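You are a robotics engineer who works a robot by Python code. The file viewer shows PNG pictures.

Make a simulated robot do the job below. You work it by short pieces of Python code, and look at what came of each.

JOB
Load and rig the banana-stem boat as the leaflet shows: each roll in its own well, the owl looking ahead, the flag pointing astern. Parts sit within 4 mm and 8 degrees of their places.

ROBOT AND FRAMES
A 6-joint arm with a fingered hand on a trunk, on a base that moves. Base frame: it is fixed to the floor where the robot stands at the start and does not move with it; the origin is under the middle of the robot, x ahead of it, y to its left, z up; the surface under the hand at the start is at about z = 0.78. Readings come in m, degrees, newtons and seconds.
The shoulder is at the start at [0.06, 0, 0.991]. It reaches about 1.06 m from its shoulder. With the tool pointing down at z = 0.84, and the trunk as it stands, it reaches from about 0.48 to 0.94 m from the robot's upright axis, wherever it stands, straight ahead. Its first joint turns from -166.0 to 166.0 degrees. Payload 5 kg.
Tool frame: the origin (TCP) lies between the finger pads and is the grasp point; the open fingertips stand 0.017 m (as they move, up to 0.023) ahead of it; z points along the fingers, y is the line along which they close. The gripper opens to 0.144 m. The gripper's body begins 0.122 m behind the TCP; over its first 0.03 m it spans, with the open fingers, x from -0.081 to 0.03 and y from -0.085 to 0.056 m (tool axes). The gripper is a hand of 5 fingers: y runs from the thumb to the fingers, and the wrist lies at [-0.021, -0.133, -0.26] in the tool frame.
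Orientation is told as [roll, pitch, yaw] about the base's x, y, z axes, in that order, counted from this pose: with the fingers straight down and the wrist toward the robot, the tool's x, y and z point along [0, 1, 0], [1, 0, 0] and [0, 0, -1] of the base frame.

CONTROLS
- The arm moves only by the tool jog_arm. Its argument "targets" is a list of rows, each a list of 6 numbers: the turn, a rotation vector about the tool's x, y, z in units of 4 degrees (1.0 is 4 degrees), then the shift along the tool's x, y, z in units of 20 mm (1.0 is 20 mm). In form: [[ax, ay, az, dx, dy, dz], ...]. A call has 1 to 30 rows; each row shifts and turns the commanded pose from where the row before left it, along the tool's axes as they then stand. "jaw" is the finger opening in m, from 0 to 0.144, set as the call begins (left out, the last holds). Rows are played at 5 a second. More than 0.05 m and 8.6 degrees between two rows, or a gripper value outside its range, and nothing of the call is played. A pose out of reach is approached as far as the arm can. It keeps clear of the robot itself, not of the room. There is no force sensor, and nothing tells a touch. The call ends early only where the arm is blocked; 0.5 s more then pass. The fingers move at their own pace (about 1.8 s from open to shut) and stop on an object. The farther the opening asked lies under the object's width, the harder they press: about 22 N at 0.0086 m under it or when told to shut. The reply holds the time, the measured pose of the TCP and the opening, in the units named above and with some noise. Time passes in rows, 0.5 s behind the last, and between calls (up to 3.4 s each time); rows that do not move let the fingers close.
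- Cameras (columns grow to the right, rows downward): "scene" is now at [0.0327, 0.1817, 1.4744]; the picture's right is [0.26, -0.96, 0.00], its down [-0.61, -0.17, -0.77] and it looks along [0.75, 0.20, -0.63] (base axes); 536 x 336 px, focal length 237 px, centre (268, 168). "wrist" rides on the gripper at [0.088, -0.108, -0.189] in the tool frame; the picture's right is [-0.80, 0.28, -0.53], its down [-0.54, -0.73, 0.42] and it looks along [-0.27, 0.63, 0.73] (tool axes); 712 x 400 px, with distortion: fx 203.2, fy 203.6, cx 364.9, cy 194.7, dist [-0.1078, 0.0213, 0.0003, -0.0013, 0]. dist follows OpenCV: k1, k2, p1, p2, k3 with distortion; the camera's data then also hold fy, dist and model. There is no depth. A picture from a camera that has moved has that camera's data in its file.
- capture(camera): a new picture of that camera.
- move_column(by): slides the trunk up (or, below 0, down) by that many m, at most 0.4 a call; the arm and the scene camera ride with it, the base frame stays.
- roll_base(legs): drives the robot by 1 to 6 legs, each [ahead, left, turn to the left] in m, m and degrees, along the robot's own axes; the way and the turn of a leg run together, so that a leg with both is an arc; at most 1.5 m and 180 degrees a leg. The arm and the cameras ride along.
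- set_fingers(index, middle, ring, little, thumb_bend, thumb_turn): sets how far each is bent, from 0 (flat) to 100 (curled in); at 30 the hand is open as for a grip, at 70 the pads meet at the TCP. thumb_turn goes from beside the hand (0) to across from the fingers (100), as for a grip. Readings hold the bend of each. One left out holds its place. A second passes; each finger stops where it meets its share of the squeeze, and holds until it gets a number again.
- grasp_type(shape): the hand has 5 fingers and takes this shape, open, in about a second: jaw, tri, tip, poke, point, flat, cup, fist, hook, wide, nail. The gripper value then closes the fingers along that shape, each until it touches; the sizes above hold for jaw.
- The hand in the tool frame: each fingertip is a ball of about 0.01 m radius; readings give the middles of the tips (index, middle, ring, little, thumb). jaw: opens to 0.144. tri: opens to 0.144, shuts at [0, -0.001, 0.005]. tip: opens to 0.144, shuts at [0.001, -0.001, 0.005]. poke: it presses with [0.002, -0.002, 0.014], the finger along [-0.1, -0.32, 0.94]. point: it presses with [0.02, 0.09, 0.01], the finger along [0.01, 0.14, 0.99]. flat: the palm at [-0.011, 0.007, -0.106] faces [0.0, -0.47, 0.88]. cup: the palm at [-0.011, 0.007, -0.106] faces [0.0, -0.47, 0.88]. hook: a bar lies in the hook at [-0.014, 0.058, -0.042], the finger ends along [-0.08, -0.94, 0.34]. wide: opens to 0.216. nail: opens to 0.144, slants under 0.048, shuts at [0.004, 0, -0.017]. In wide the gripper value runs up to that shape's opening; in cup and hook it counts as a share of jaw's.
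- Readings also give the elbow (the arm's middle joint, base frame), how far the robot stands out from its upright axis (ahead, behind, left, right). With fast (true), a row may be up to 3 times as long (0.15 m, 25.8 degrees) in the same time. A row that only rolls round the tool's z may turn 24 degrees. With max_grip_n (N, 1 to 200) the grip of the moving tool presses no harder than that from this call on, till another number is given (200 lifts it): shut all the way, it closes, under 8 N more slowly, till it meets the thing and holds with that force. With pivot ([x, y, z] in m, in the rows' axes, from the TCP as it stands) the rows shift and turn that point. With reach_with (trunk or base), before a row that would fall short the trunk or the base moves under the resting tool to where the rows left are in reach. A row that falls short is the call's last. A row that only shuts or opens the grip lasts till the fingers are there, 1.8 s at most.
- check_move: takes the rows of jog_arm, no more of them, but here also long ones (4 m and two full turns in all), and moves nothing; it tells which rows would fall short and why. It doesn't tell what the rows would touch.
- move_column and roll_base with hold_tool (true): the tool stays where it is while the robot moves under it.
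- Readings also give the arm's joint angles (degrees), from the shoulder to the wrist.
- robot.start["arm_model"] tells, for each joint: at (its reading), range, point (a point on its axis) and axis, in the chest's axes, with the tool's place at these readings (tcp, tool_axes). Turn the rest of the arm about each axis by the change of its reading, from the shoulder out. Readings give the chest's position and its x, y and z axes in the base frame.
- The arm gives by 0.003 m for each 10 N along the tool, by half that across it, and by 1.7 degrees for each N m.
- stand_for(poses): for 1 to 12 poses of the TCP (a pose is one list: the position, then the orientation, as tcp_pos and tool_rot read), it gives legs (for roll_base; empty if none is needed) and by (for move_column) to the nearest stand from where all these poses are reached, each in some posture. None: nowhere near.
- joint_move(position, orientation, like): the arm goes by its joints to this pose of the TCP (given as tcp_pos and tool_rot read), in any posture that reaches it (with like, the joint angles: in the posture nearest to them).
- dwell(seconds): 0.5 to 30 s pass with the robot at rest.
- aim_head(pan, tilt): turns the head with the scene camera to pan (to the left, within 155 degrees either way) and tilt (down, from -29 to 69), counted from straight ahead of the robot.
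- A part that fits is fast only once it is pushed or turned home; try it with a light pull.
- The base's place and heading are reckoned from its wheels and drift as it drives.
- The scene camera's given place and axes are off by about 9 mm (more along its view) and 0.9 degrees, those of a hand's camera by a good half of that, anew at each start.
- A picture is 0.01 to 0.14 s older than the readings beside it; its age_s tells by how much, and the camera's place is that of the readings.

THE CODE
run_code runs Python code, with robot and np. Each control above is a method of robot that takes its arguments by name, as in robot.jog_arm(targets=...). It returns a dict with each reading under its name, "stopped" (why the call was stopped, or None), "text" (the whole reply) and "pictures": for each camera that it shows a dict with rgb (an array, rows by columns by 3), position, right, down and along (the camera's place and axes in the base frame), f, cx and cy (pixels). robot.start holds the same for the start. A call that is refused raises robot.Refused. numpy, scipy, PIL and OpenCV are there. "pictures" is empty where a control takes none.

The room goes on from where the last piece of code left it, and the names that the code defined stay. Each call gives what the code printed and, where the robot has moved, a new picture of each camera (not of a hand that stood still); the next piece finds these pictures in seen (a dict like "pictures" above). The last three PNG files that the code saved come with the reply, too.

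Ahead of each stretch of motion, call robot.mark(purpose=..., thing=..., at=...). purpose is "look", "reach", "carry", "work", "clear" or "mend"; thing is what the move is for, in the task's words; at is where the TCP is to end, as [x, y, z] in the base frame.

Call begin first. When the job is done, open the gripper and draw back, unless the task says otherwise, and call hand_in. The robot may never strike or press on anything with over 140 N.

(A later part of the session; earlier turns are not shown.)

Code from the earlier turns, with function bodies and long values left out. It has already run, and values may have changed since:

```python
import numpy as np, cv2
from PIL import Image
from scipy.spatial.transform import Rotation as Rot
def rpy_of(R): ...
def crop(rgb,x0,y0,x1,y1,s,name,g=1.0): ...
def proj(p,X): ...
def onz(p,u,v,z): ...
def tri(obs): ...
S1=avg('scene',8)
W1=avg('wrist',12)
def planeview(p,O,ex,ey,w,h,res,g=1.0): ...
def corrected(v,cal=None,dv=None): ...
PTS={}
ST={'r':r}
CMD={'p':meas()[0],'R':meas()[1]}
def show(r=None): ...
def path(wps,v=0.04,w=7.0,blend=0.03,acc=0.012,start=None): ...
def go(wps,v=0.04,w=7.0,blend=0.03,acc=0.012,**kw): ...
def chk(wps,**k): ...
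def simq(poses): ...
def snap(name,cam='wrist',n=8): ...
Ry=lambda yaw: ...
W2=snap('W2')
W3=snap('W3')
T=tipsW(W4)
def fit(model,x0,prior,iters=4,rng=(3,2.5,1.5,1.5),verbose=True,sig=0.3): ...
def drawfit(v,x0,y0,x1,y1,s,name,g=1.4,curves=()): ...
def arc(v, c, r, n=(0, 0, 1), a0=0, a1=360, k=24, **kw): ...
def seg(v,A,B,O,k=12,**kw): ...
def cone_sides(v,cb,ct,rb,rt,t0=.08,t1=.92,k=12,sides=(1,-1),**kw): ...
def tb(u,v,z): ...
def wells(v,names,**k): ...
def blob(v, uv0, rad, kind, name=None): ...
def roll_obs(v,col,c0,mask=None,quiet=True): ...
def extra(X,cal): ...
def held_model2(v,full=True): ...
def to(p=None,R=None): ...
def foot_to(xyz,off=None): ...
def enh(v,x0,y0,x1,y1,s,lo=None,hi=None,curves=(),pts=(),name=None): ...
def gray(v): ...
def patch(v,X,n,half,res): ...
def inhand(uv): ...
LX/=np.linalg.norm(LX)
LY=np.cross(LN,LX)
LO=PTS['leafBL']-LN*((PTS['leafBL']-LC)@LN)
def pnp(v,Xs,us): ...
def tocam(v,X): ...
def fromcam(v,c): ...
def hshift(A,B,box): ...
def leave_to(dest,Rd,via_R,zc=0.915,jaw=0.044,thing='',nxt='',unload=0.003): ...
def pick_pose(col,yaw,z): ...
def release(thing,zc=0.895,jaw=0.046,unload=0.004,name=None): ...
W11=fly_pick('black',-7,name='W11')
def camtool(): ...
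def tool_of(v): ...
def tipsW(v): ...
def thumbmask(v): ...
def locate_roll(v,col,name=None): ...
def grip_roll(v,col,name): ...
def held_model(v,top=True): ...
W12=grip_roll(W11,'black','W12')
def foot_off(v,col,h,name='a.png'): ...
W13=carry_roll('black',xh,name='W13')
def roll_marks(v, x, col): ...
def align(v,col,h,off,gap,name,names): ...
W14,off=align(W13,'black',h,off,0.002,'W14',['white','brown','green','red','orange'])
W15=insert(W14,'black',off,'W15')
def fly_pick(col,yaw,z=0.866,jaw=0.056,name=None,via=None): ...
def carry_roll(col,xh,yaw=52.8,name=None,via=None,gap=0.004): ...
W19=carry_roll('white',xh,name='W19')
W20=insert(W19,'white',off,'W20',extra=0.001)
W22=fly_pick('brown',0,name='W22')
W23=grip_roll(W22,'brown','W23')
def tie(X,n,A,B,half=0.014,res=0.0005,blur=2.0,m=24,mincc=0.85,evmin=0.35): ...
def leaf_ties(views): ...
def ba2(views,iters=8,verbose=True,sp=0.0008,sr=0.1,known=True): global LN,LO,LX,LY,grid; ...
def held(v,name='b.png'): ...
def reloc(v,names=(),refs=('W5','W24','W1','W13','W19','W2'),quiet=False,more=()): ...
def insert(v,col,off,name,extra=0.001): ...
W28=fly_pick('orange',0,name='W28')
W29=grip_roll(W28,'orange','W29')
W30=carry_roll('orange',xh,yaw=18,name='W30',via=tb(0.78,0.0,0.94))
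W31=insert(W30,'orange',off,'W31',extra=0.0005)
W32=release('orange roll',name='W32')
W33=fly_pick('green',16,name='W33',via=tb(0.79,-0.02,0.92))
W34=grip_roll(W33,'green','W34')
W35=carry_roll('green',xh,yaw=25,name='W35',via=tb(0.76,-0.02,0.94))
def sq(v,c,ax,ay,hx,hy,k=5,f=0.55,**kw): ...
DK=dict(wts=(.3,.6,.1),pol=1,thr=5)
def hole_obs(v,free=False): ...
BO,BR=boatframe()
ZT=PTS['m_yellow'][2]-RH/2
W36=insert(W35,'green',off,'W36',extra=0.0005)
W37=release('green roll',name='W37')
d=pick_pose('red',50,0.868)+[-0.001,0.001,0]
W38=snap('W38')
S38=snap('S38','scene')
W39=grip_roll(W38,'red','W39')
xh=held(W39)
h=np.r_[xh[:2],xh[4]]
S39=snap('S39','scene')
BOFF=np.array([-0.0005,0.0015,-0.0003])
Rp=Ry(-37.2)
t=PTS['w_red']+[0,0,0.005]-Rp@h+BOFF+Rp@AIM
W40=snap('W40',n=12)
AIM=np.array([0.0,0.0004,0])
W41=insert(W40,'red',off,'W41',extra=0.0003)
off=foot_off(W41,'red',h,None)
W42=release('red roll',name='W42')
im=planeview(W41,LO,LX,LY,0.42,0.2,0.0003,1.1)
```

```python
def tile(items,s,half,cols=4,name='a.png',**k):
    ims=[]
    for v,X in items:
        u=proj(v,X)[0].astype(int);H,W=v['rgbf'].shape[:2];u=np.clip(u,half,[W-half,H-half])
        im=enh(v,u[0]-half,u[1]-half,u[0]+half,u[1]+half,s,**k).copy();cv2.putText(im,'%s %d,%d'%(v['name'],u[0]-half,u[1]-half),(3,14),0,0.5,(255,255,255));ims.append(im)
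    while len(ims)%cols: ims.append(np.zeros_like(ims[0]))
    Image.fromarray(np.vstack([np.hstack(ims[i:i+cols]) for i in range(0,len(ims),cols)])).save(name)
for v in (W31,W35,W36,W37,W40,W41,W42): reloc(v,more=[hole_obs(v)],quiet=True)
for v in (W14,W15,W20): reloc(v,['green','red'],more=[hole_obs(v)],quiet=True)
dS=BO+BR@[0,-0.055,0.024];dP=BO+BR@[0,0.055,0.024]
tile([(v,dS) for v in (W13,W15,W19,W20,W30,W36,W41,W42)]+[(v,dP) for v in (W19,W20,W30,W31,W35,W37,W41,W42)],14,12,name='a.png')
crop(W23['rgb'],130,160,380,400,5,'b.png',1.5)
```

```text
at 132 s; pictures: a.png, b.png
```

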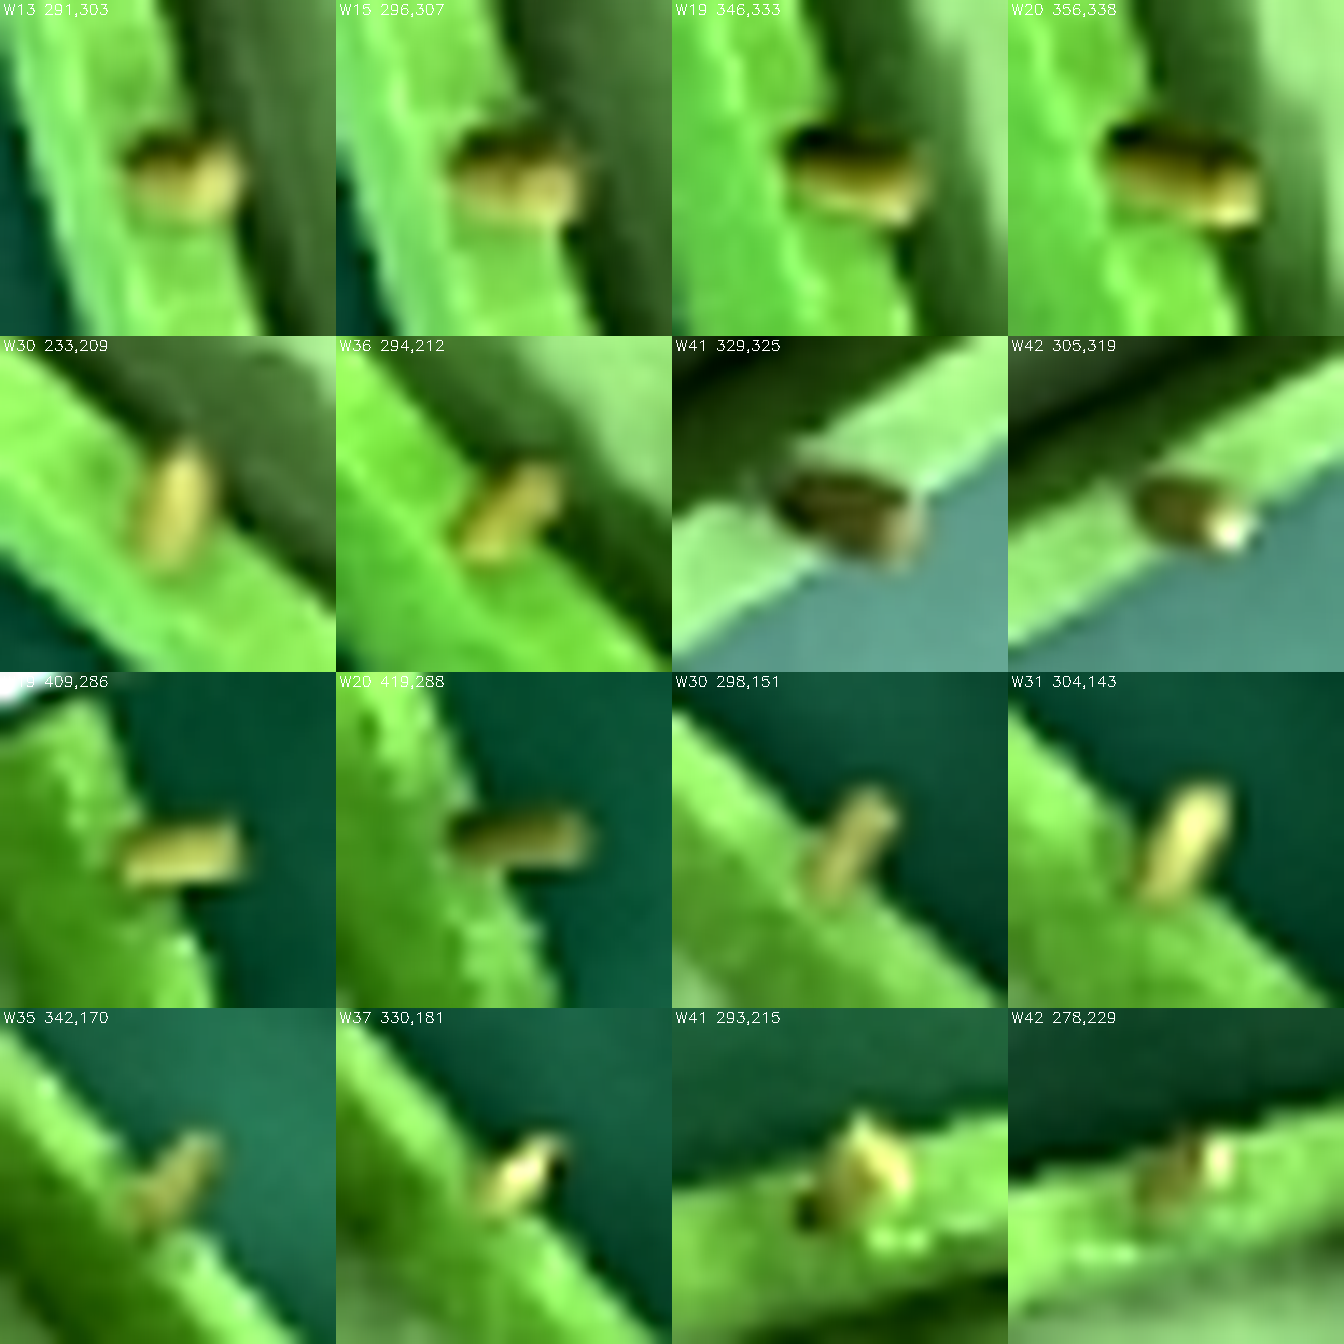

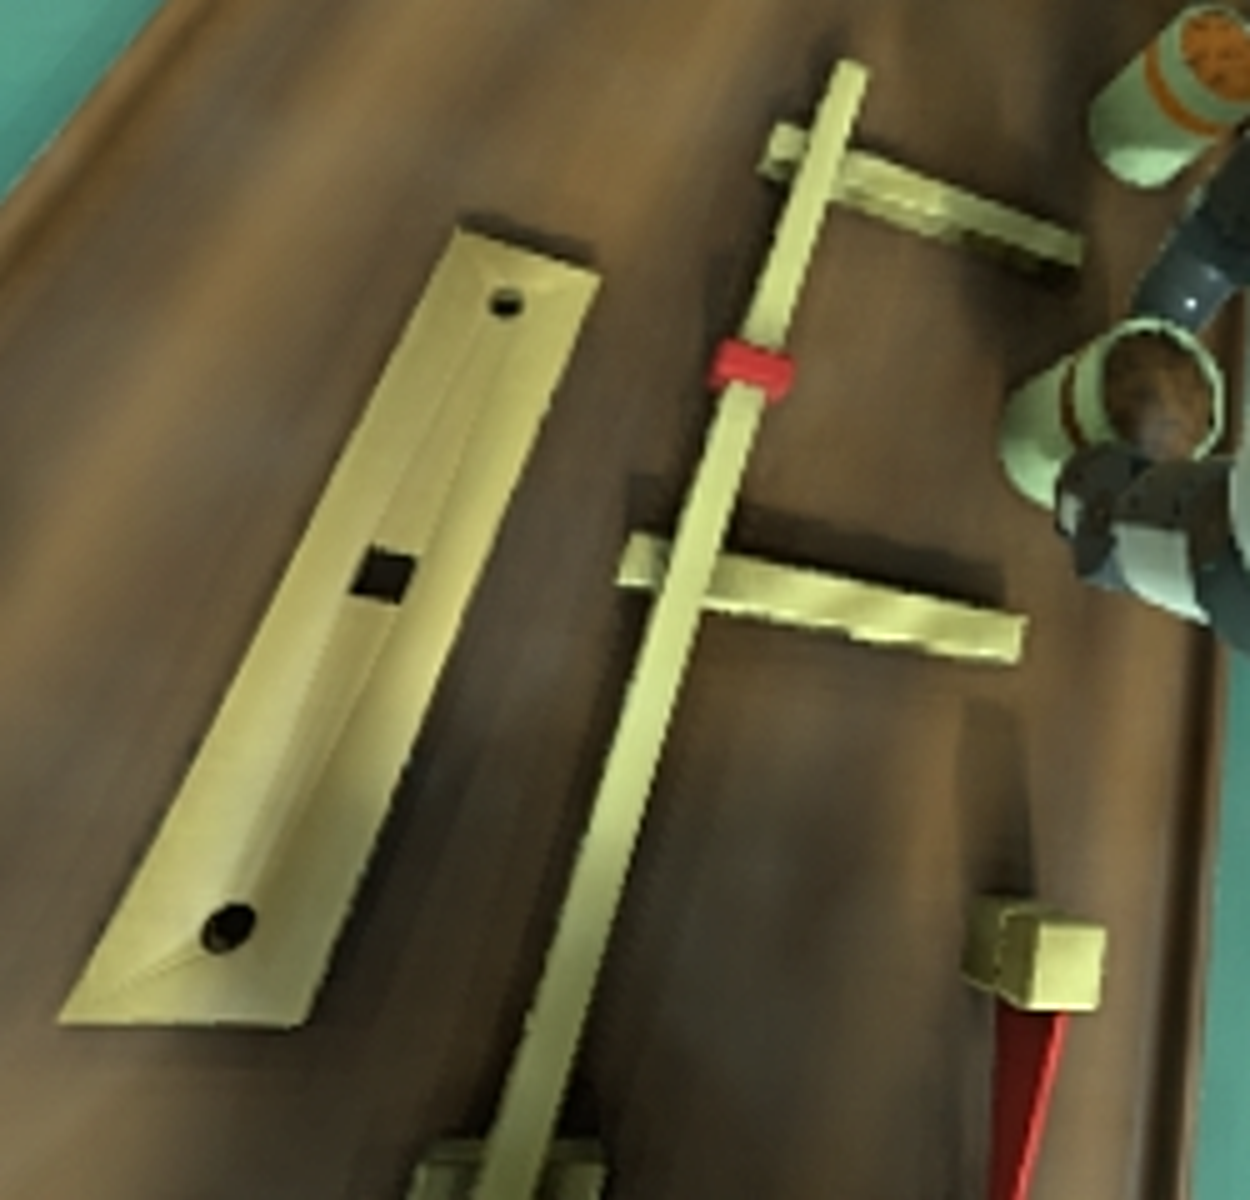

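```python
CG=dict(pol=0,thr=5)
def dowel_model(x):
    out=[]
    for sgn,vs in ((-1,(W13,W15,W19,W20,W30,W36,W41,W42)),(1,(W19,W20,W30,W31,W35,W37,W42))):
        o=x[0:2] if sgn<0 else x[2:4];cb=BO+BR@np.r_[o,0.016];ct=BO+BR@np.r_[o,x[4]]
        for v in vs: out+=cone_sides(v,cb,ct,x[5],x[5],.25,.9,5,o=CG)+[arc(v,ct,x[5],(0,0,1),135,225,4,o=CG)]
    return out
xd=fit(dowel_model,[0,-.055,0,.055,.031,.003],[.002]*6,rng=(1.5,1.2,1,1))
TV=(W2,W3,W11,W12,W22,W23,W28,W29)
WD=dict(wts=(.45,.55,0),pol=-1,thr=8)
def thwart_edges(v,c,R,L,W,hs,hr,sqh,which='sehq',mask=None):
    # c: middle of the top face; R: columns long axis, across, normal
    a,b,n=R.T;kw={'mask':mask} if mask else {};out=[];w=v['position']-c
    for s in (1,-1):
        dz=-TH*n*(s*(w@b)>W)   # the side face shows when the camera is beyond it
        if 's' in which: out.append(seg(v,c+s*W*b-.95*L*a+dz,c+s*W*b+.95*L*a+dz,s*b,30,o=WD,**kw))
        dz=-TH*n*(s*(w@a)>L)
        if 'e' in which: out.append(seg(v,c+s*L*a-.8*W*b+dz,c+s*L*a+.8*W*b+dz,s*a,8,o=WD,**kw))
        if 'h' in which: out.append(arc(v,c+s*hs*a,hr,n,0,330,12,o=DK,**kw))
    if 'q' in which: out+=sq(v,c,a,b,sqh,sqh,4,o=DK,**kw)
    return out
TH=0.005
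def Rz(a): return Rot.from_euler('z',a).as_matrix()
def m(x): return sum([thwart_edges(v,x[:3],Rz(x[3]),*x[4:],mask=lambda uv:~inhand(uv)) for v in (W2,W3,W22,W23)],[])
xt=fit(m,np.r_[PTS['th0'],np.radians(13.4),.066,.014,.055,.0033,.0045],[.003]*3+[.02]+[.003]*5);print(np.degrees(xt[3]),ZT)
drawfit(W23,135,195,265,375,7,'a.png');drawfit(W3,270,270,370,400,9,'b.png');
```

```text
fit [ 0.0001 -0.0553 -0.0001  0.0551  0.0304  0.0025] sd*1e3 [0.05 0.06 0.09 0.16 0.18 0.04] n 184 mad px 0.21
fit [0.8208 0.0639 0.7941 0.2357 0.0671 0.0147 0.0551 0.0032 0.0044] sd*1e3 [0.04 0.03 0.15 0.63 0.07 0.03 0.08 0.05 0.05] n 386 mad px 0.19
13.50678106465963 0.7879732381600564
at 132 s; pictures: a.png, b.png
```

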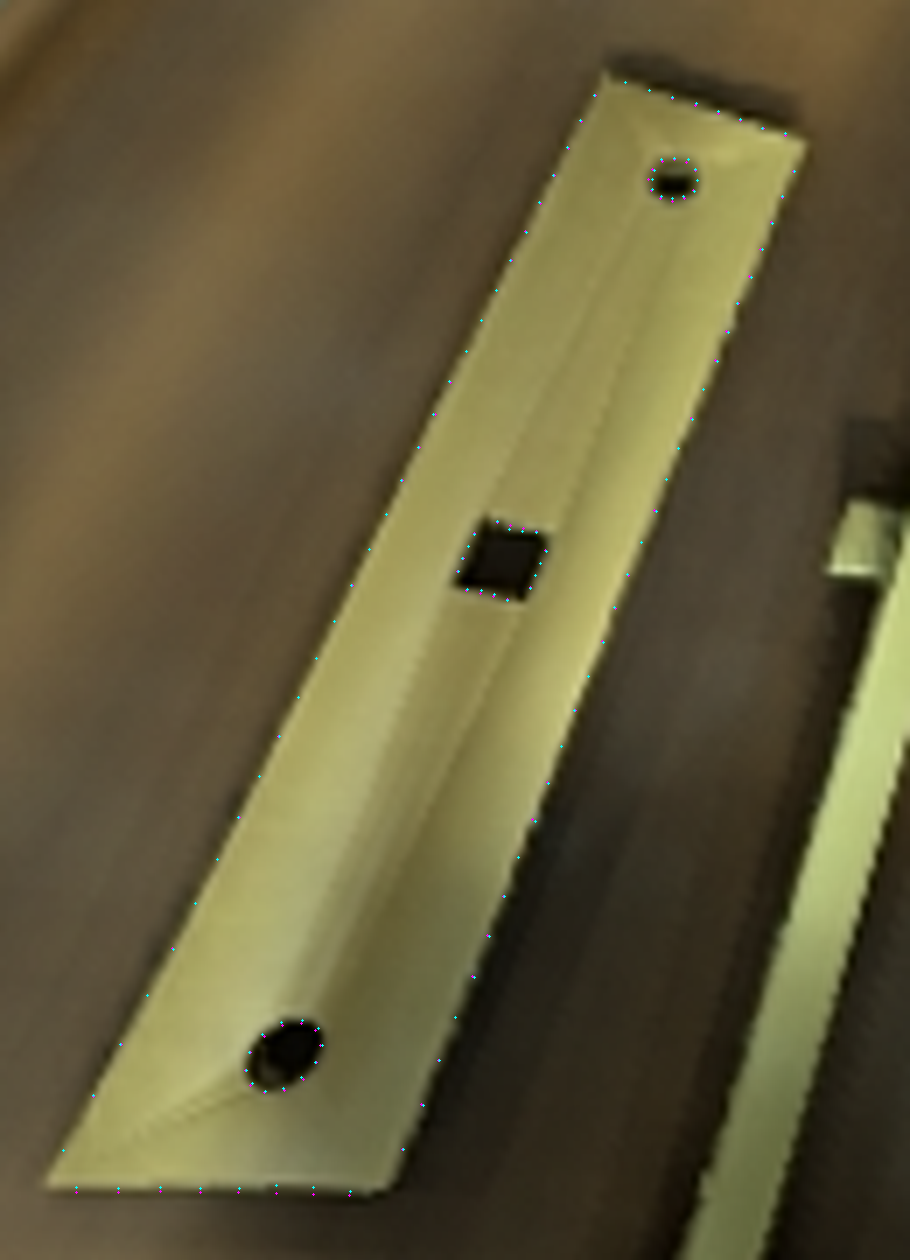

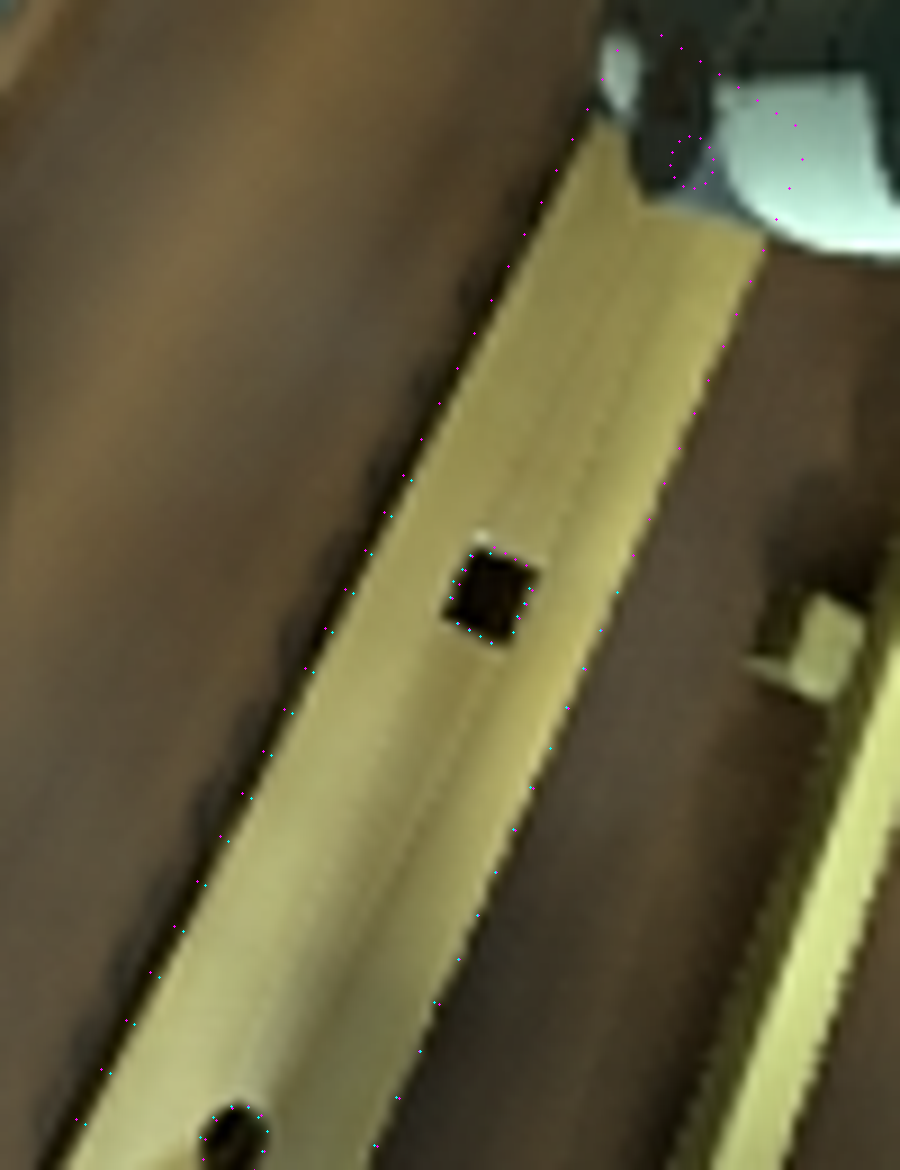

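```python
TH=0.0
crop(W22['rgb'],190,165,360,400,5.5,'a.png',1.6)
crop(W12['rgb'],270,240,400,400,8,'b.png',1.6)
crop(W3['rgb'],335,295,425,400,11,'c.png',1.6)
```

```text
at 132 s; pictures: a.png, b.png, c.png
```

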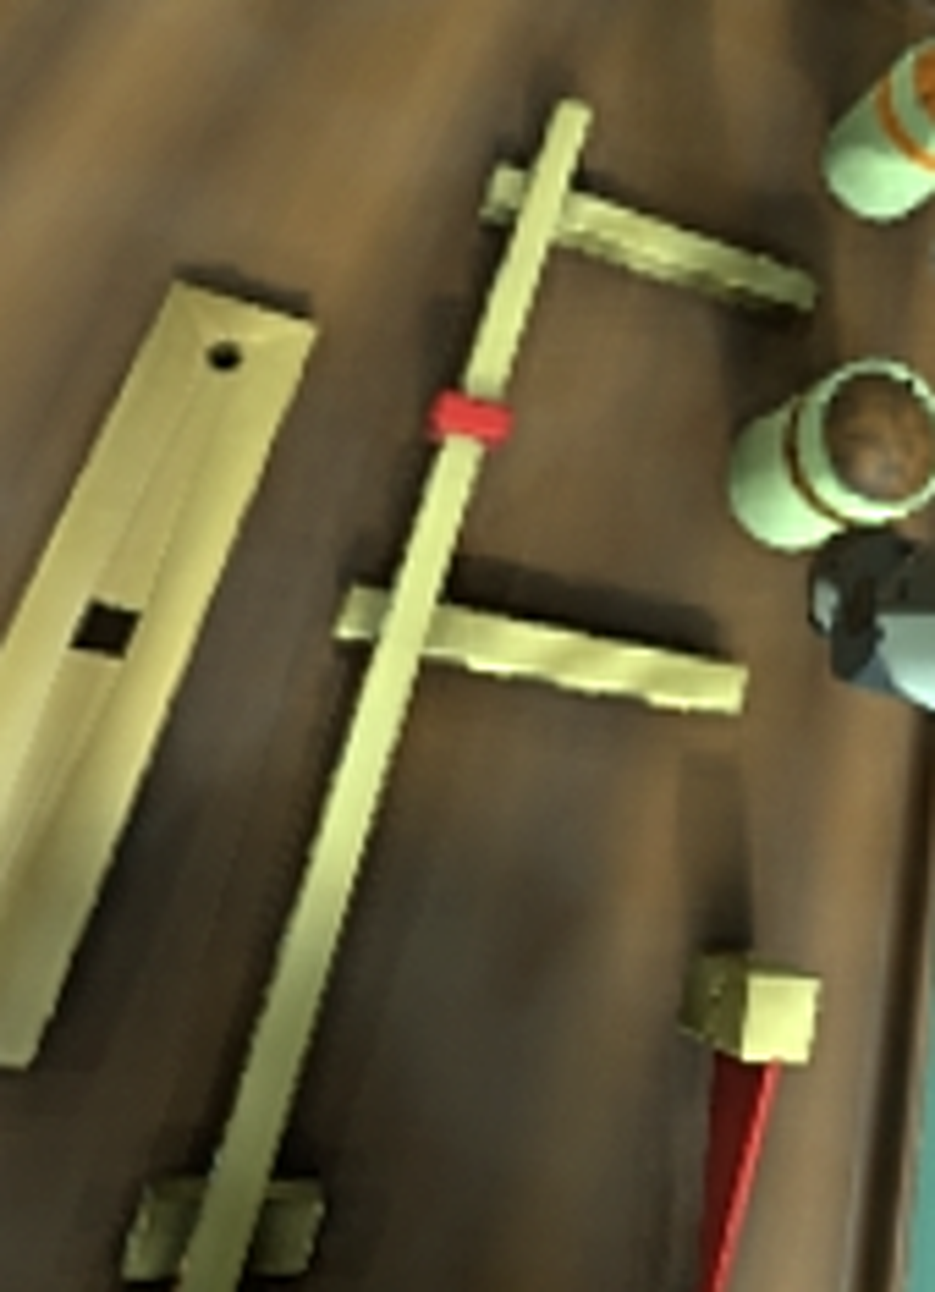

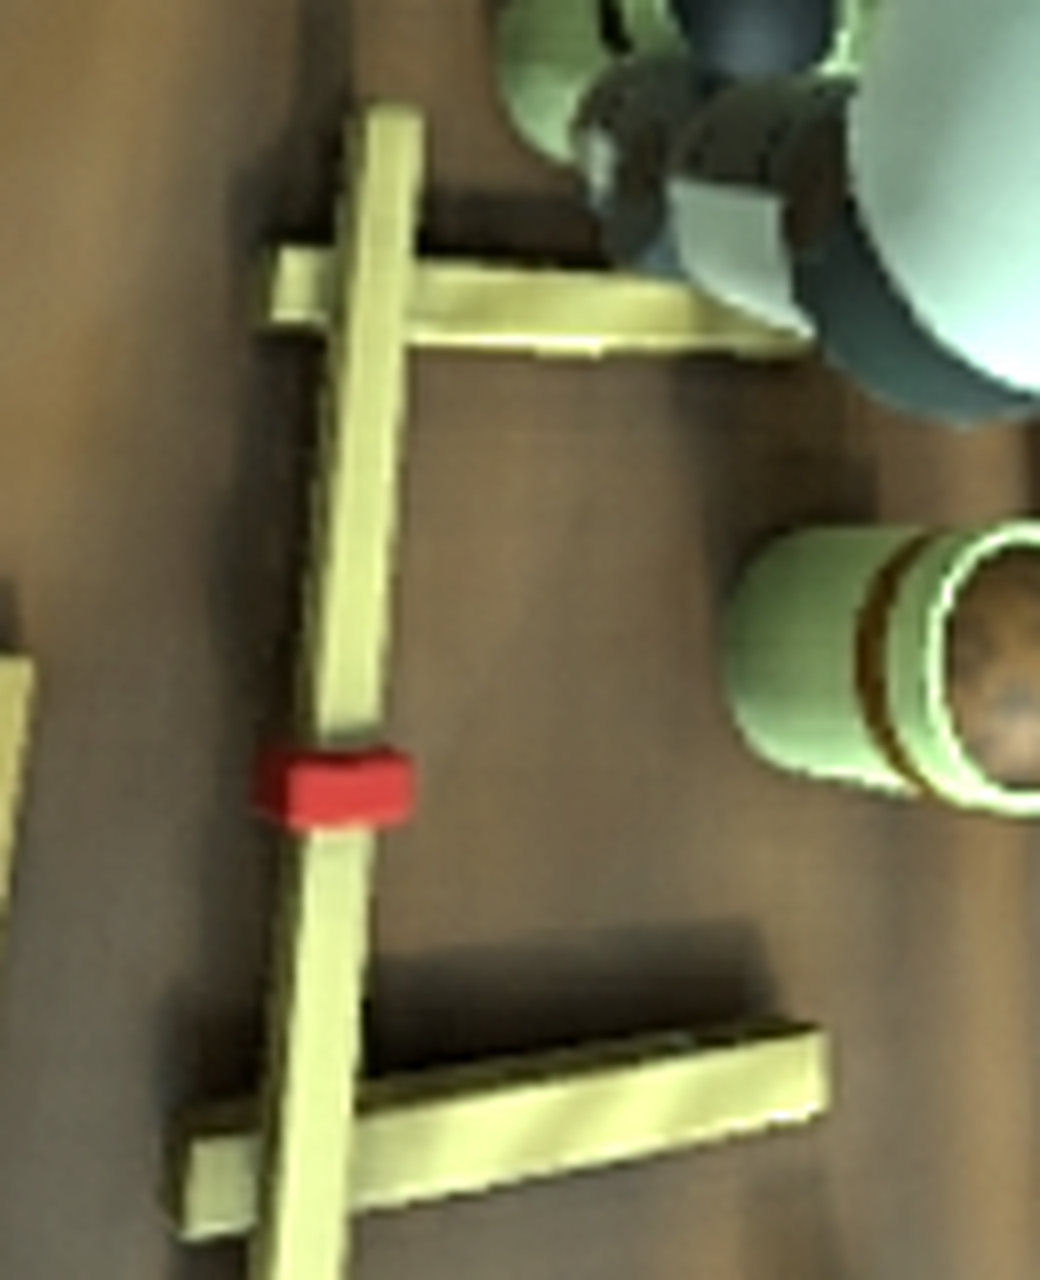

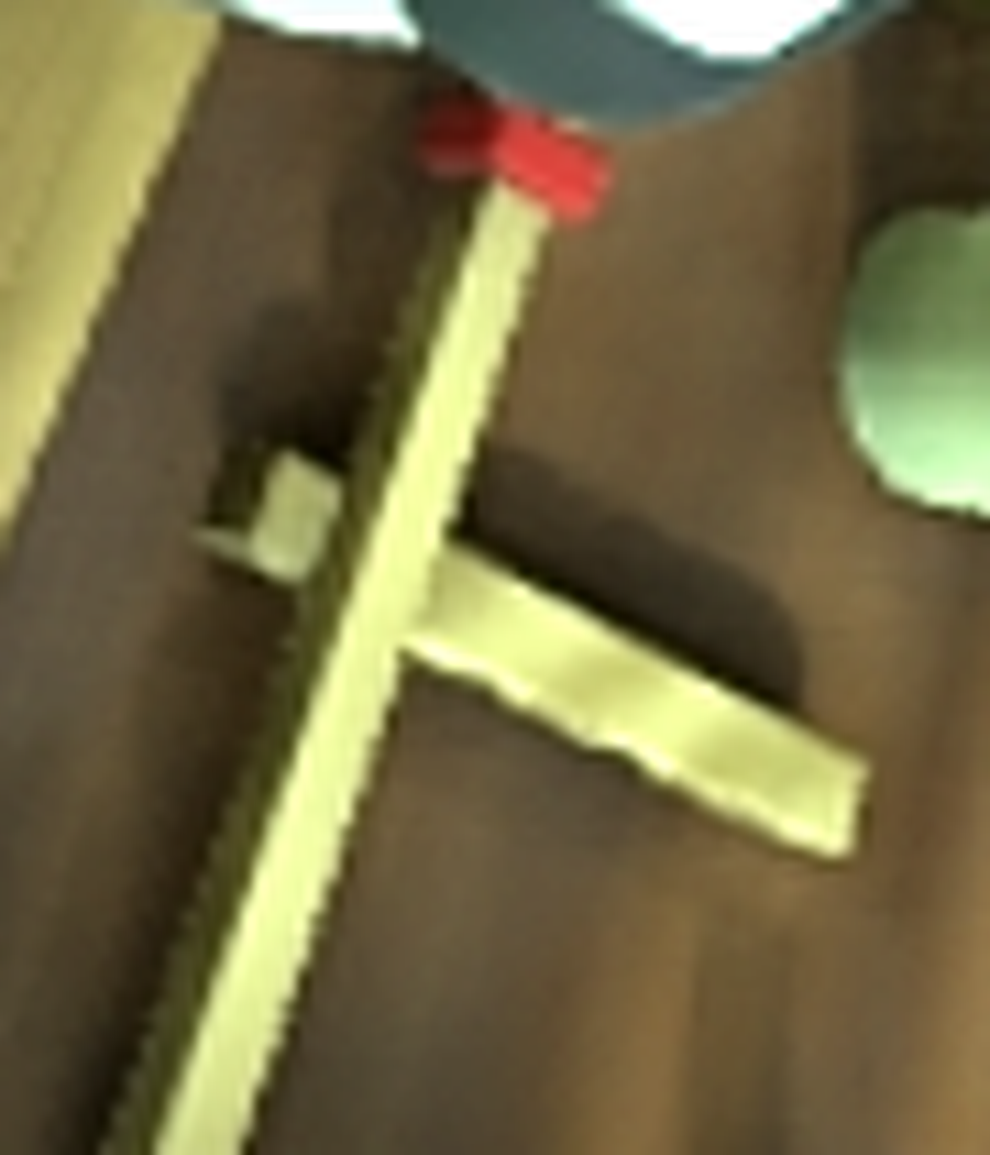

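```python
def m(x):
    c=np.r_[x[:3]];R=Rz(x[3]);a,b,_=R.T;out=[]
    for v in (W2,W3,W11,W12,W22,W23,W28,W29,W33,W34):
        kw=dict(o=dict(wts=(.4,.6,0),pol=-1,thr=12),mask=lambda uv:~inhand(uv))
        for s in (1,-1):
            for t0,t1 in ((0.008,0.068),(-0.13,-0.008)):
                g=seg(v,c+s*x[4]*b+t0*a,c+s*x[4]*b+t1*a,s*b,10,**kw);out.append(g)
        if v not in (W2,W3): out.append(seg(v,c+x[5]*a-.5*x[4]*b,c+x[5]*a+.5*x[4]*b,a,3,**kw))
    return out
for v in (W28,W29,W33,W34): v.update(corrected(v))
xm=fit(m,[0.8838,0.0287,0.806,np.radians(14),0.004,0.075],[.0005,.003,.004,.03,.001,.01],rng=(4,2.5,2,1.5),iters=5);print(np.degrees(xm[3]))
drawfit(W22,190,165,360,400,5,'a.png')
def T(*obs): X,e=tri(obs);return X,np.abs(e).max()
c22=lambda x,y:(W22,190+x/5.5,165+y/5.5);c12=lambda x,y:(W12,270+x/8,240+y/8);c3=lambda x,y:(W3,335+x/11,295+y/11);c23=lambda x,y:(W23,130+x/5,160+y/5)
MA=Rz(xm[3]);MC=xm[:3].copy()
for n,o in dict(collar=T(c22(472,420),c12(350,795),c3(553,168)),rest2L=T(c22(348,610),c12(186,1185),c3(268,508)),rest2R=T(c22(743,690),c12(825,1070),c3(855,812)),rest1L=T(c22(490,186),c12(277,283)),foot=T(c22(573,100),c12(398,105)),
   flagtop=T(c22(783,1020),c23(1068,967),(W1,290+742/6,170+762/6),(S1,315+836/11,115+655/11))).items():
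    print(n,o[0],round(o[1],2),'mast frame',((o[0]-MC)@MA*1e3).round(1),'plank frame',((o[0]-xt[:3])@Rz(xt[3])*1e3).round(1))
for uv in [(143,1183),(325,1183),(305,1275),(123,1278)]: print(((onz(*c22(*uv),0.798)-MC)@MA*1e3).round(1))
print('mast mid in plank frame',((MC-xt[:3])@Rz(xt[3])*1e3).round(1))
tile([(v,MC-0.145*MA[:,0]) for v in (W30,W31,W32,W35,W36,W37)],9,26,cols=3,name='b.png')
```

```text
Traceback (most recent call last):
  File "code65", line 12, in <module>
    xm=fit(m,[0.8838,0.0287,0.806,np.radians(14),0.004,0.075],[.0005,.003,.004,.03,.001,.01],rng=(4,2.5,2,1.5),iters=5);print(np.degrees(xm[3]))
  File "code17", line 25, in fit
    for m in model(x):
             ~~~~~^^^
  File "code65", line 9, in m
    if v not in (W2,W3): out.append(seg(v,c+x[5]*a-.5*x[4]*b,c+x[5]*a+.5*x[4]*b,a,3,**kw))
       ^^^^^^^^^^^^^^^^
ValueError: The truth value of an array with more than one element is ambiguous. Use a.any() or a.all()
at 132 s; pictures: none, as the robot has not moved
```

```python
def m(x):
    c=np.r_[x[:3]];R=Rz(x[3]);a,b,_=R.T;out=[]
    for v in (W2,W3,W11,W12,W22,W23,W28,W29,W33,W34):
        kw=dict(o=dict(wts=(.4,.6,0),pol=-1,thr=12),mask=lambda uv:~inhand(uv))
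        for s in (1,-1):
            for t0,t1 in ((0.008,0.068),(-0.13,-0.008)):
                g=seg(v,c+s*x[4]*b+t0*a,c+s*x[4]*b+t1*a,s*b,10,**kw);out.append(g)
        if v['name'] not in ('W2','W3'): out.append(seg(v,c+x[5]*a-.5*x[4]*b,c+x[5]*a+.5*x[4]*b,a,3,**kw))
    return out
xm=fit(m,[0.8838,0.0287,0.806,np.radians(14),0.004,0.075],[.0005,.003,.004,.03,.001,.01],rng=(4,2.5,2,1.5),iters=5);print(np.degrees(xm[3]))
drawfit(W22,190,165,360,400,5,'a.png')
def T(*obs): X,e=tri(obs);return X,np.abs(e).max()
c22=lambda x,y:(W22,190+x/5.5,165+y/5.5);c12=lambda x,y:(W12,270+x/8,240+y/8);c3=lambda x,y:(W3,335+x/11,295+y/11);c23=lambda x,y:(W23,130+x/5,160+y/5)
MA=Rz(xm[3]);MC=xm[:3].copy()
for n,o in dict(collar=T(c22(472,420),c12(350,795),c3(553,168)),rest2L=T(c22(348,610),c12(186,1185),c3(268,508)),rest2R=T(c22(743,690),c12(825,1070),c3(855,812)),rest1L=T(c22(490,186),c12(277,283)),foot=T(c22(573,100),c12(398,105)),
   flagtop=T(c22(783,1020),c23(1068,967),(W1,290+742/6,170+762/6),(S1,315+836/11,115+655/11))).items():
    print(n,o[0],round(o[1],2),'mast frame',((o[0]-MC)@MA*1e3).round(1),'plank frame',((o[0]-xt[:3])@Rz(xt[3])*1e3).round(1))
for uv in [(143,1183),(325,1183),(305,1275),(123,1278)]: print(((onz(*c22(*uv),0.798)-MC)@MA*1e3).round(1))
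print('mast mid in plank frame',((MC-xt[:3])@Rz(xt[3])*1e3).round(1))
tile([(v,MC-0.145*MA[:,0]) for v in (W30,W31,W32,W35,W36,W37)],9,26,cols=3,name='b.png')
```

```text
fit [0.8838 0.0269 0.8062 0.2348 0.0041 0.075 ] sd*1e3 [ 0.5   0.13  0.15  0.57  0.03 10.  ] n 227 mad px 0.23
13.453322683177769
collar [0.8838 0.0272 0.8097] 0.39 mast frame [0.1 0.2 3.5] plank frame [ 52.7 -50.4  15.6]
rest2L [0.8418 0.0282 0.7964] 0.65 mast frame [-40.5  11.   -9.8] plank frame [ 12.1 -39.6   2.3]
rest2R [ 0.8623 -0.0552  0.7979] 0.2 mast frame [-40.  -74.9  -8.3] plank frame [  12.5 -125.5    3.7]
rest1L [0.9394 0.0525 0.7953] 0.61 mast frame [ 60.   11.9 -10.9] plank frame [112.7 -38.8   1.2]
foot [0.9645 0.0478 0.8086] 0.5 mast frame [83.3  1.5  2.4] plank frame [136.  -49.2  14.4]
flagtop [ 0.8062 -0.0797  0.8188] 0.66 mast frame [-100.3  -85.6   12.6] plank frame [ -47.7 -136.2   24.7]
[-133.4   13.2   -8.2]
[-132.8  -14.6   -8.2]
[-145.3  -15.6   -8.2]
[-145.1   11.3   -8.2]
mast mid in plank frame [ 52.7 -50.6  12.1]
at 132 s; pictures: a.png, b.png
```

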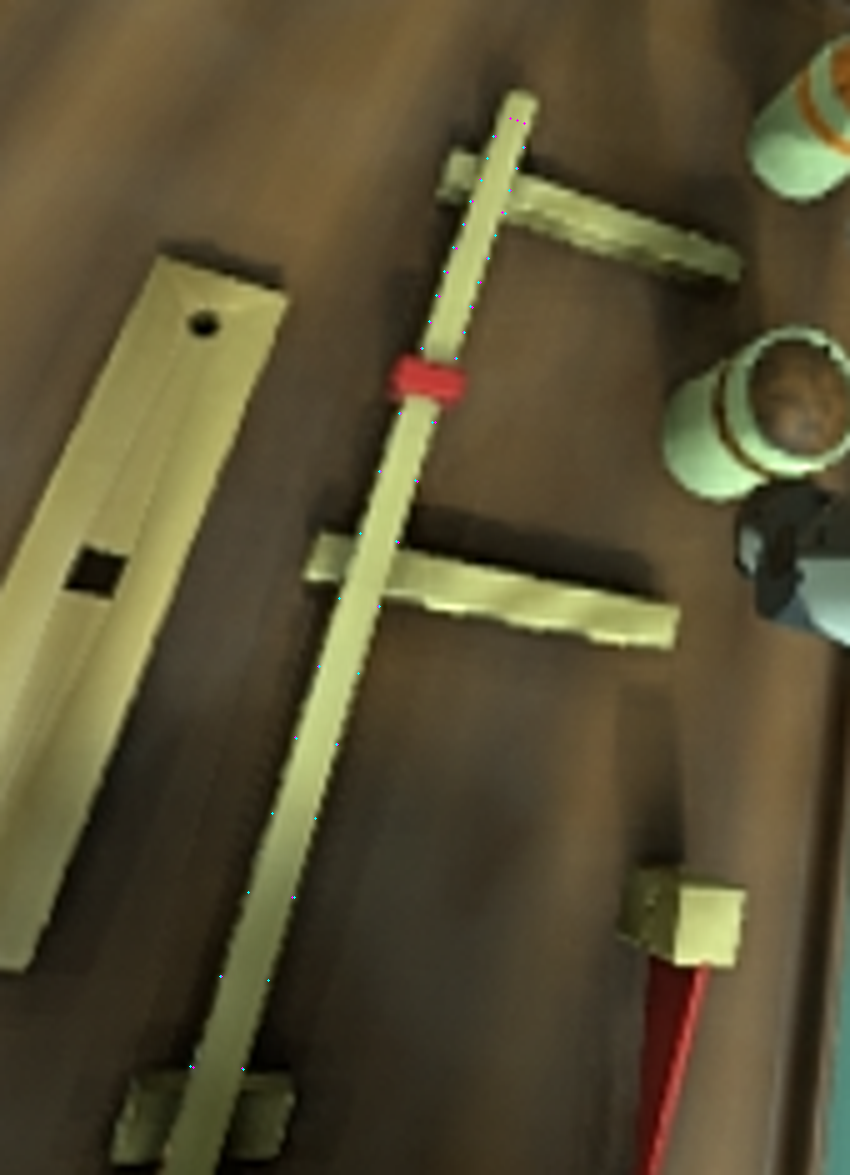

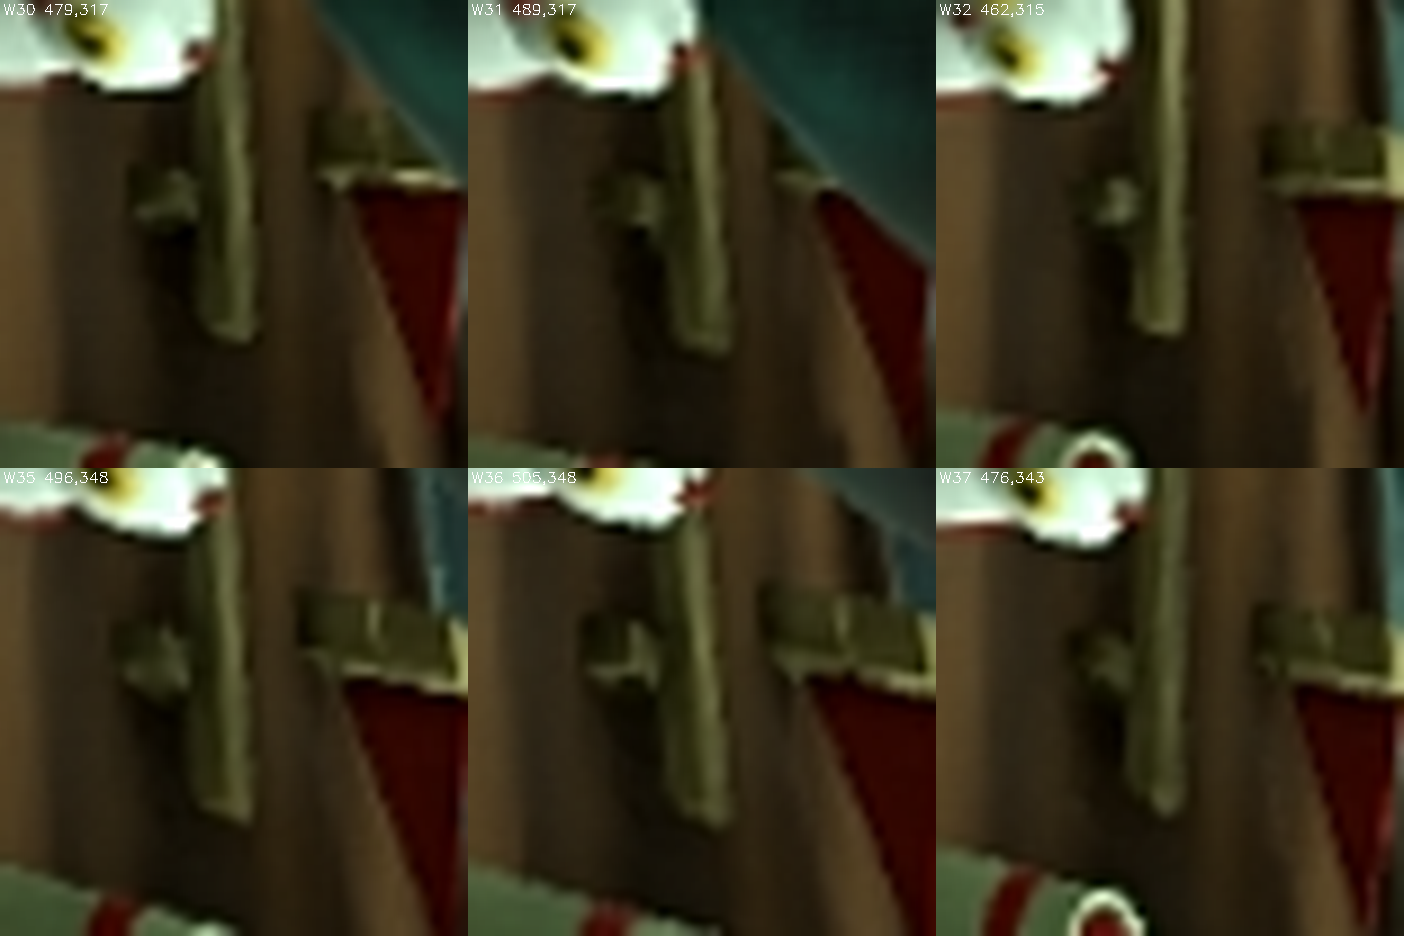

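```python
def toolplane(v,p,R,x=0.0,yr=(-0.11,0.09),zr=(-0.14,0.03),res=0.0003,g=1.6):
    ys=np.arange(*yr,res);zs=np.arange(*zr,res);Y,Z=np.meshgrid(ys,zs);pts=p+np.c_[np.full(Y.size,x),Y.ravel(),Z.ravel()]@R.T
    uv=proj(v,pts)-.5;im=cv2.remap(v['rgbf'],uv[:,0].reshape(Y.shape).astype(np.float32),uv[:,1].reshape(Y.shape).astype(np.float32),cv2.INTER_CUBIC)
    im=np.clip(255*(im/255*g)**.8,0,255).astype(np.uint8).copy()
    for y in np.arange(np.ceil(yr[0]/.02)*.02,yr[1],.02): c=int((y-yr[0])/res);im[::5,c]=(255,255,0);cv2.putText(im,'%d'%round(y*1e3),(c+2,12),0,.4,(255,255,0))
    for z in np.arange(np.ceil(zr[0]/.02)*.02,zr[1],.02): c=int((z-zr[0])/res);im[c,::5]=(255,255,0);cv2.putText(im,'%d'%round(z*1e3),(2,c-2),0,.4,(255,255,0))
    for t in v['tips']: cv2.circle(im,(int((t[1]-yr[0])/res),int((t[2]-zr[0])/res)),3,(255,0,255),-1)
    d=R.T@(p-v['position']);print(v['name'],'view dir',(d/np.linalg.norm(d)).round(2));return im
Image.fromarray(np.hstack([toolplane(v,v['tcp'],v['Rt']) for v in (S38,S39)])).save('a.png')
Image.fromarray(np.hstack([toolplane(v,*tool_of(v)) for v in (W38,W39)])).save('b.png')
```

```text
code67:5: RuntimeWarning: invalid value encountered in power
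  im=np.clip(255*(im/255*g)**.8,0,255).astype(np.uint8).copy()
code67:5: RuntimeWarning: invalid value encountered in cast
  im=np.clip(255*(im/255*g)**.8,0,255).astype(np.uint8).copy()
S38 view dir [-0.58  0.31  0.75]
S39 view dir [-0.56  0.3   0.77]
W38 view dir [-0.36  0.45  0.82]
W39 view dir [-0.36  0.45  0.82]
at 132 s; pictures: a.png, b.png
```

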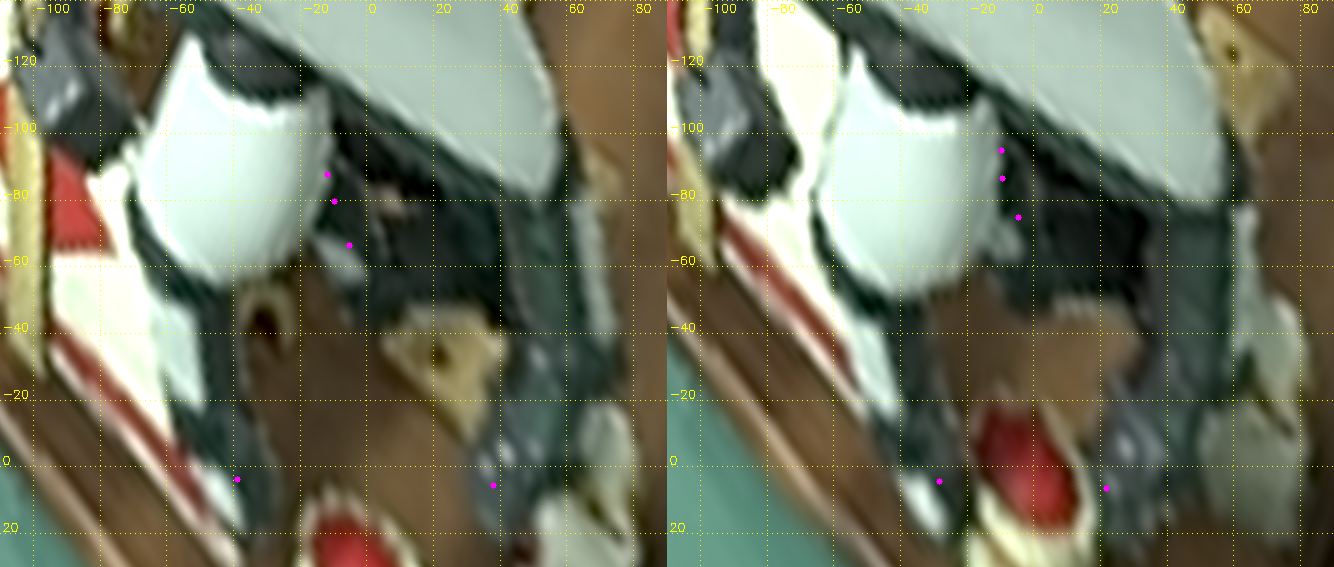

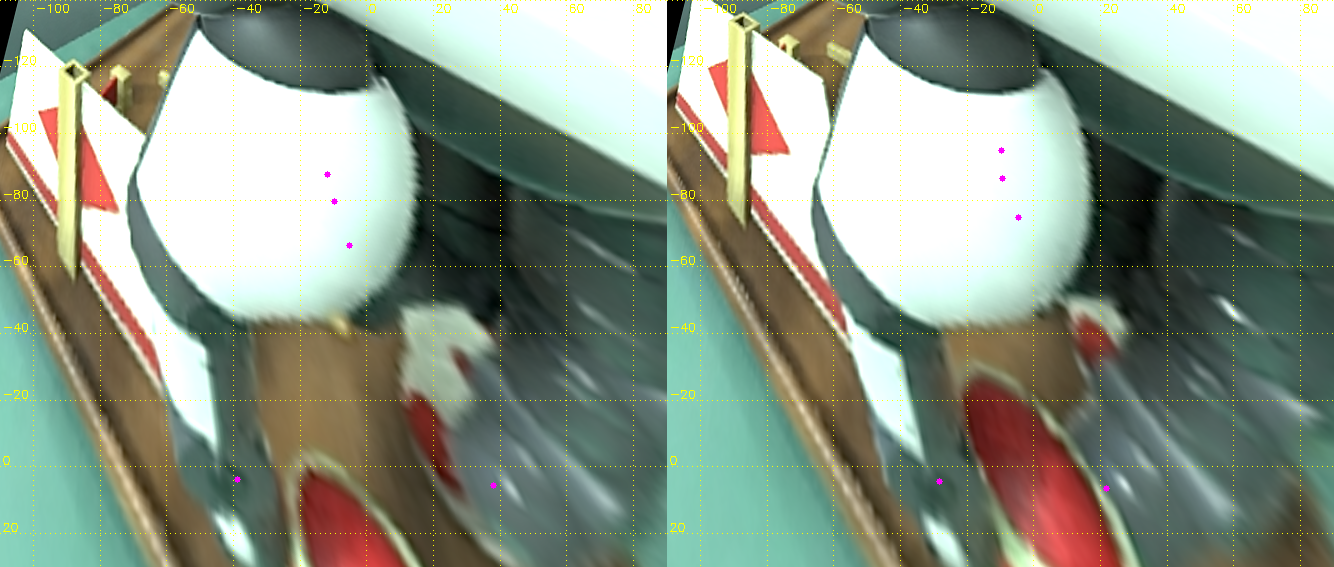

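```python
TA=Rz(xt[3]);TC=xt[:3].copy();TY=np.degrees(xt[3])+90;BY=np.degrees(np.arctan2(BR[1,1],BR[0,1]))+90;print(TY,BY)
g=TC-0.006*TA[:,0]
wp=[(tb(0.72,0.10,0.925),Ry(15)),(tb(0.76,-0.08,0.925),Ry(65)),(np.r_[g[:2],0.91],Ry(TY)),(np.r_[g[:2],0.80],Ry(TY)),(np.r_[g[:2],0.90],Ry(TY)),(tb(0.74,0.05,0.91),Ry(100)),(np.r_[BO[:2],0.90],Ry(BY)),(np.r_[BO[:2],0.82],Ry(BY))]
ps=path(wp);Q=simq(ps)
for (p,R),q in list(zip(ps,Q))[::3]: print(p.round(3),rpy_of(R)[2].round(0),q.round(1))
chk(wp[:4]);print(Q[-1].round(1))
```

```text
103.50678106465963 97.43132555941716
[0.65  0.426 0.896] -36.0 [-42.2  23.8  91.9 -64.   85.9  84.3   0. ]
[0.653 0.387 0.905] -20.0 [-38.6  13.2 105.2 -61.7  69.   77.8   0. ]
[0.658 0.336 0.917] 1.0 [-30.3   1.1 118.  -53.5  47.4  60.1   0. ]
[0.674 0.28  0.925] 22.0 [-16.1  -5.6 124.  -21.8  29.8  13.4   0. ]
[0.712 0.212 0.925] 43.0 [  1.9  -1.9 120.1  22.8  37.8 -61.6   0. ]
[0.749 0.146 0.925] 64.0 [  14.8    8.7  108.    25.5   61.7 -102.5    0. ]
[0.784 0.101 0.917] 85.0 [  20.2   22.    91.2   15.1   84.3 -128.1    0. ]
[0.814 0.063 0.893] 103.0 [  22.3   35.2   74.8    2.8  102.6 -148.9    0. ]
[0.815 0.062 0.825] 104.0 [  22.3   39.2   78.2    6.8   94.7 -150.     0. ]
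[0.792 0.101 0.902] 103.0 [  19.    30.3   81.1    5.8   98.3 -145.1    0. ]
[0.73  0.203 0.907] 101.0 [   8.8   20.3   95.2   14.4   85.4 -133.3    0. ]
[0.677 0.31  0.908] 99.0 [  -3.8   15.8  101.3   21.3   73.5 -119.7    0. ]
[0.637 0.423 0.903] 98.0 [ -16.9   17.9   99.2   25.4   63.  -105.1    0. ]
[0.617 0.479 0.848] 97.0 [ -23.    23.8   99.    31.7   53.1 -101.8    0. ]
26 every row is in reach
fingertips at the last pose, as now bent (base frame): [[0.807, 0.093, 0.794], [0.829, 0.06, 0.869], [0.853, 0.06, 0.879], [0.87, 0.062, 0.888], [0.824, 0.027, 0.796]]
[ -23.    26.   100.2   34.9   50.4 -104.5    0. ]
at 132 s; pictures: scene, wrist
```

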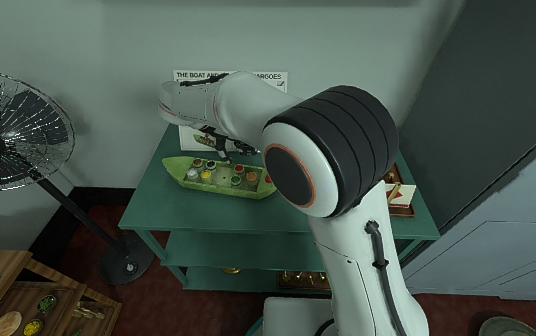

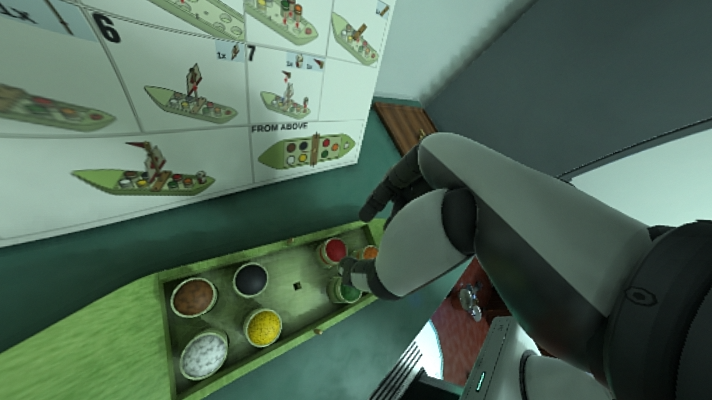

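```python
robot.mark(purpose="reach",thing="cross-plank (thwart)",at=[float(g[0]),float(g[1]),0.80])
r=robot.grasp_type(shape='nail');ST['r']=r;show()
d=np.r_[g[:2],0.838]+Ry(TY)@[0,0.001,0]+[-0.001,0.001,0]
go([(tb(0.72,0.10,0.925),Ry(15)),(tb(0.76,-0.08,0.925),Ry(65)),(np.r_[d[:2],0.90],Ry(TY)),(d+[0,0,0.008],Ry(TY),0.022),(d,Ry(TY),0.004)],blend=0.04,jaw=0.039,w=7.5)
W43=snap('W43');S43=snap('S43','scene')
import warnings;warnings.filterwarnings('ignore')
Image.fromarray(np.hstack([toolplane(S43,S43['tcp'],S43['Rt'],zr=(-.12,.06)),toolplane(W43,*tool_of(W43),zr=(-.12,.06))])).save('a.png')
crop(W43['rgb'],180,120,480,400,4,'b.png',1.4)
```

```text
t 132.6 tcp [0.6504, 0.4286, 0.8963] rot [-0.1, 0.1, -37.4] w 0.1351 stop None | cmd [0.6494 0.4292 0.895 ] [  0.    0.  -37.2] 
 q [-42.2, 24.5, 0.0, 90.7, -64.0, 87.3, 84.7] tips [[0.0001, 0.0808, 0.0039], [-0.0111, -0.0048, -0.0669], [-0.0352, -0.0094, -0.0792], [-0.0523, -0.0111, -0.0866], [0.0005, -0.0817, 0.0034]] bend [31.0, 93.0, 95.0, 96.0, 27.0, 97.0] chest [0.1769, -0.0119, 0.9899]
t 138.9 tcp [0.8158, 0.0625, 0.8378] rot [0.2, -0.1, 103.5] w 0.0397 stop None | cmd [0.8137 0.0644 0.838 ] [  0.    0.  103.5] 
 q [22.2, 38.3, 0.0, 77.8, 6.1, 96.1, -149.6] tips [[0.0028, 0.0294, -0.0158], [-0.0111, -0.0048, -0.0669], [-0.0352, -0.0094, -0.0792], [-0.0523, -0.0111, -0.0866], [0.0018, -0.0312, -0.0177]] bend [70.0, 93.0, 95.0, 96.0, 48.0, 100.0] chest [0.1777, -0.0133, 0.9906]
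S43 view dir [-0.68 -0.27  0.68]
W43 view dir [-0.36  0.45  0.82]
at 139 s; pictures: scene, wrist, a.png, b.png
```

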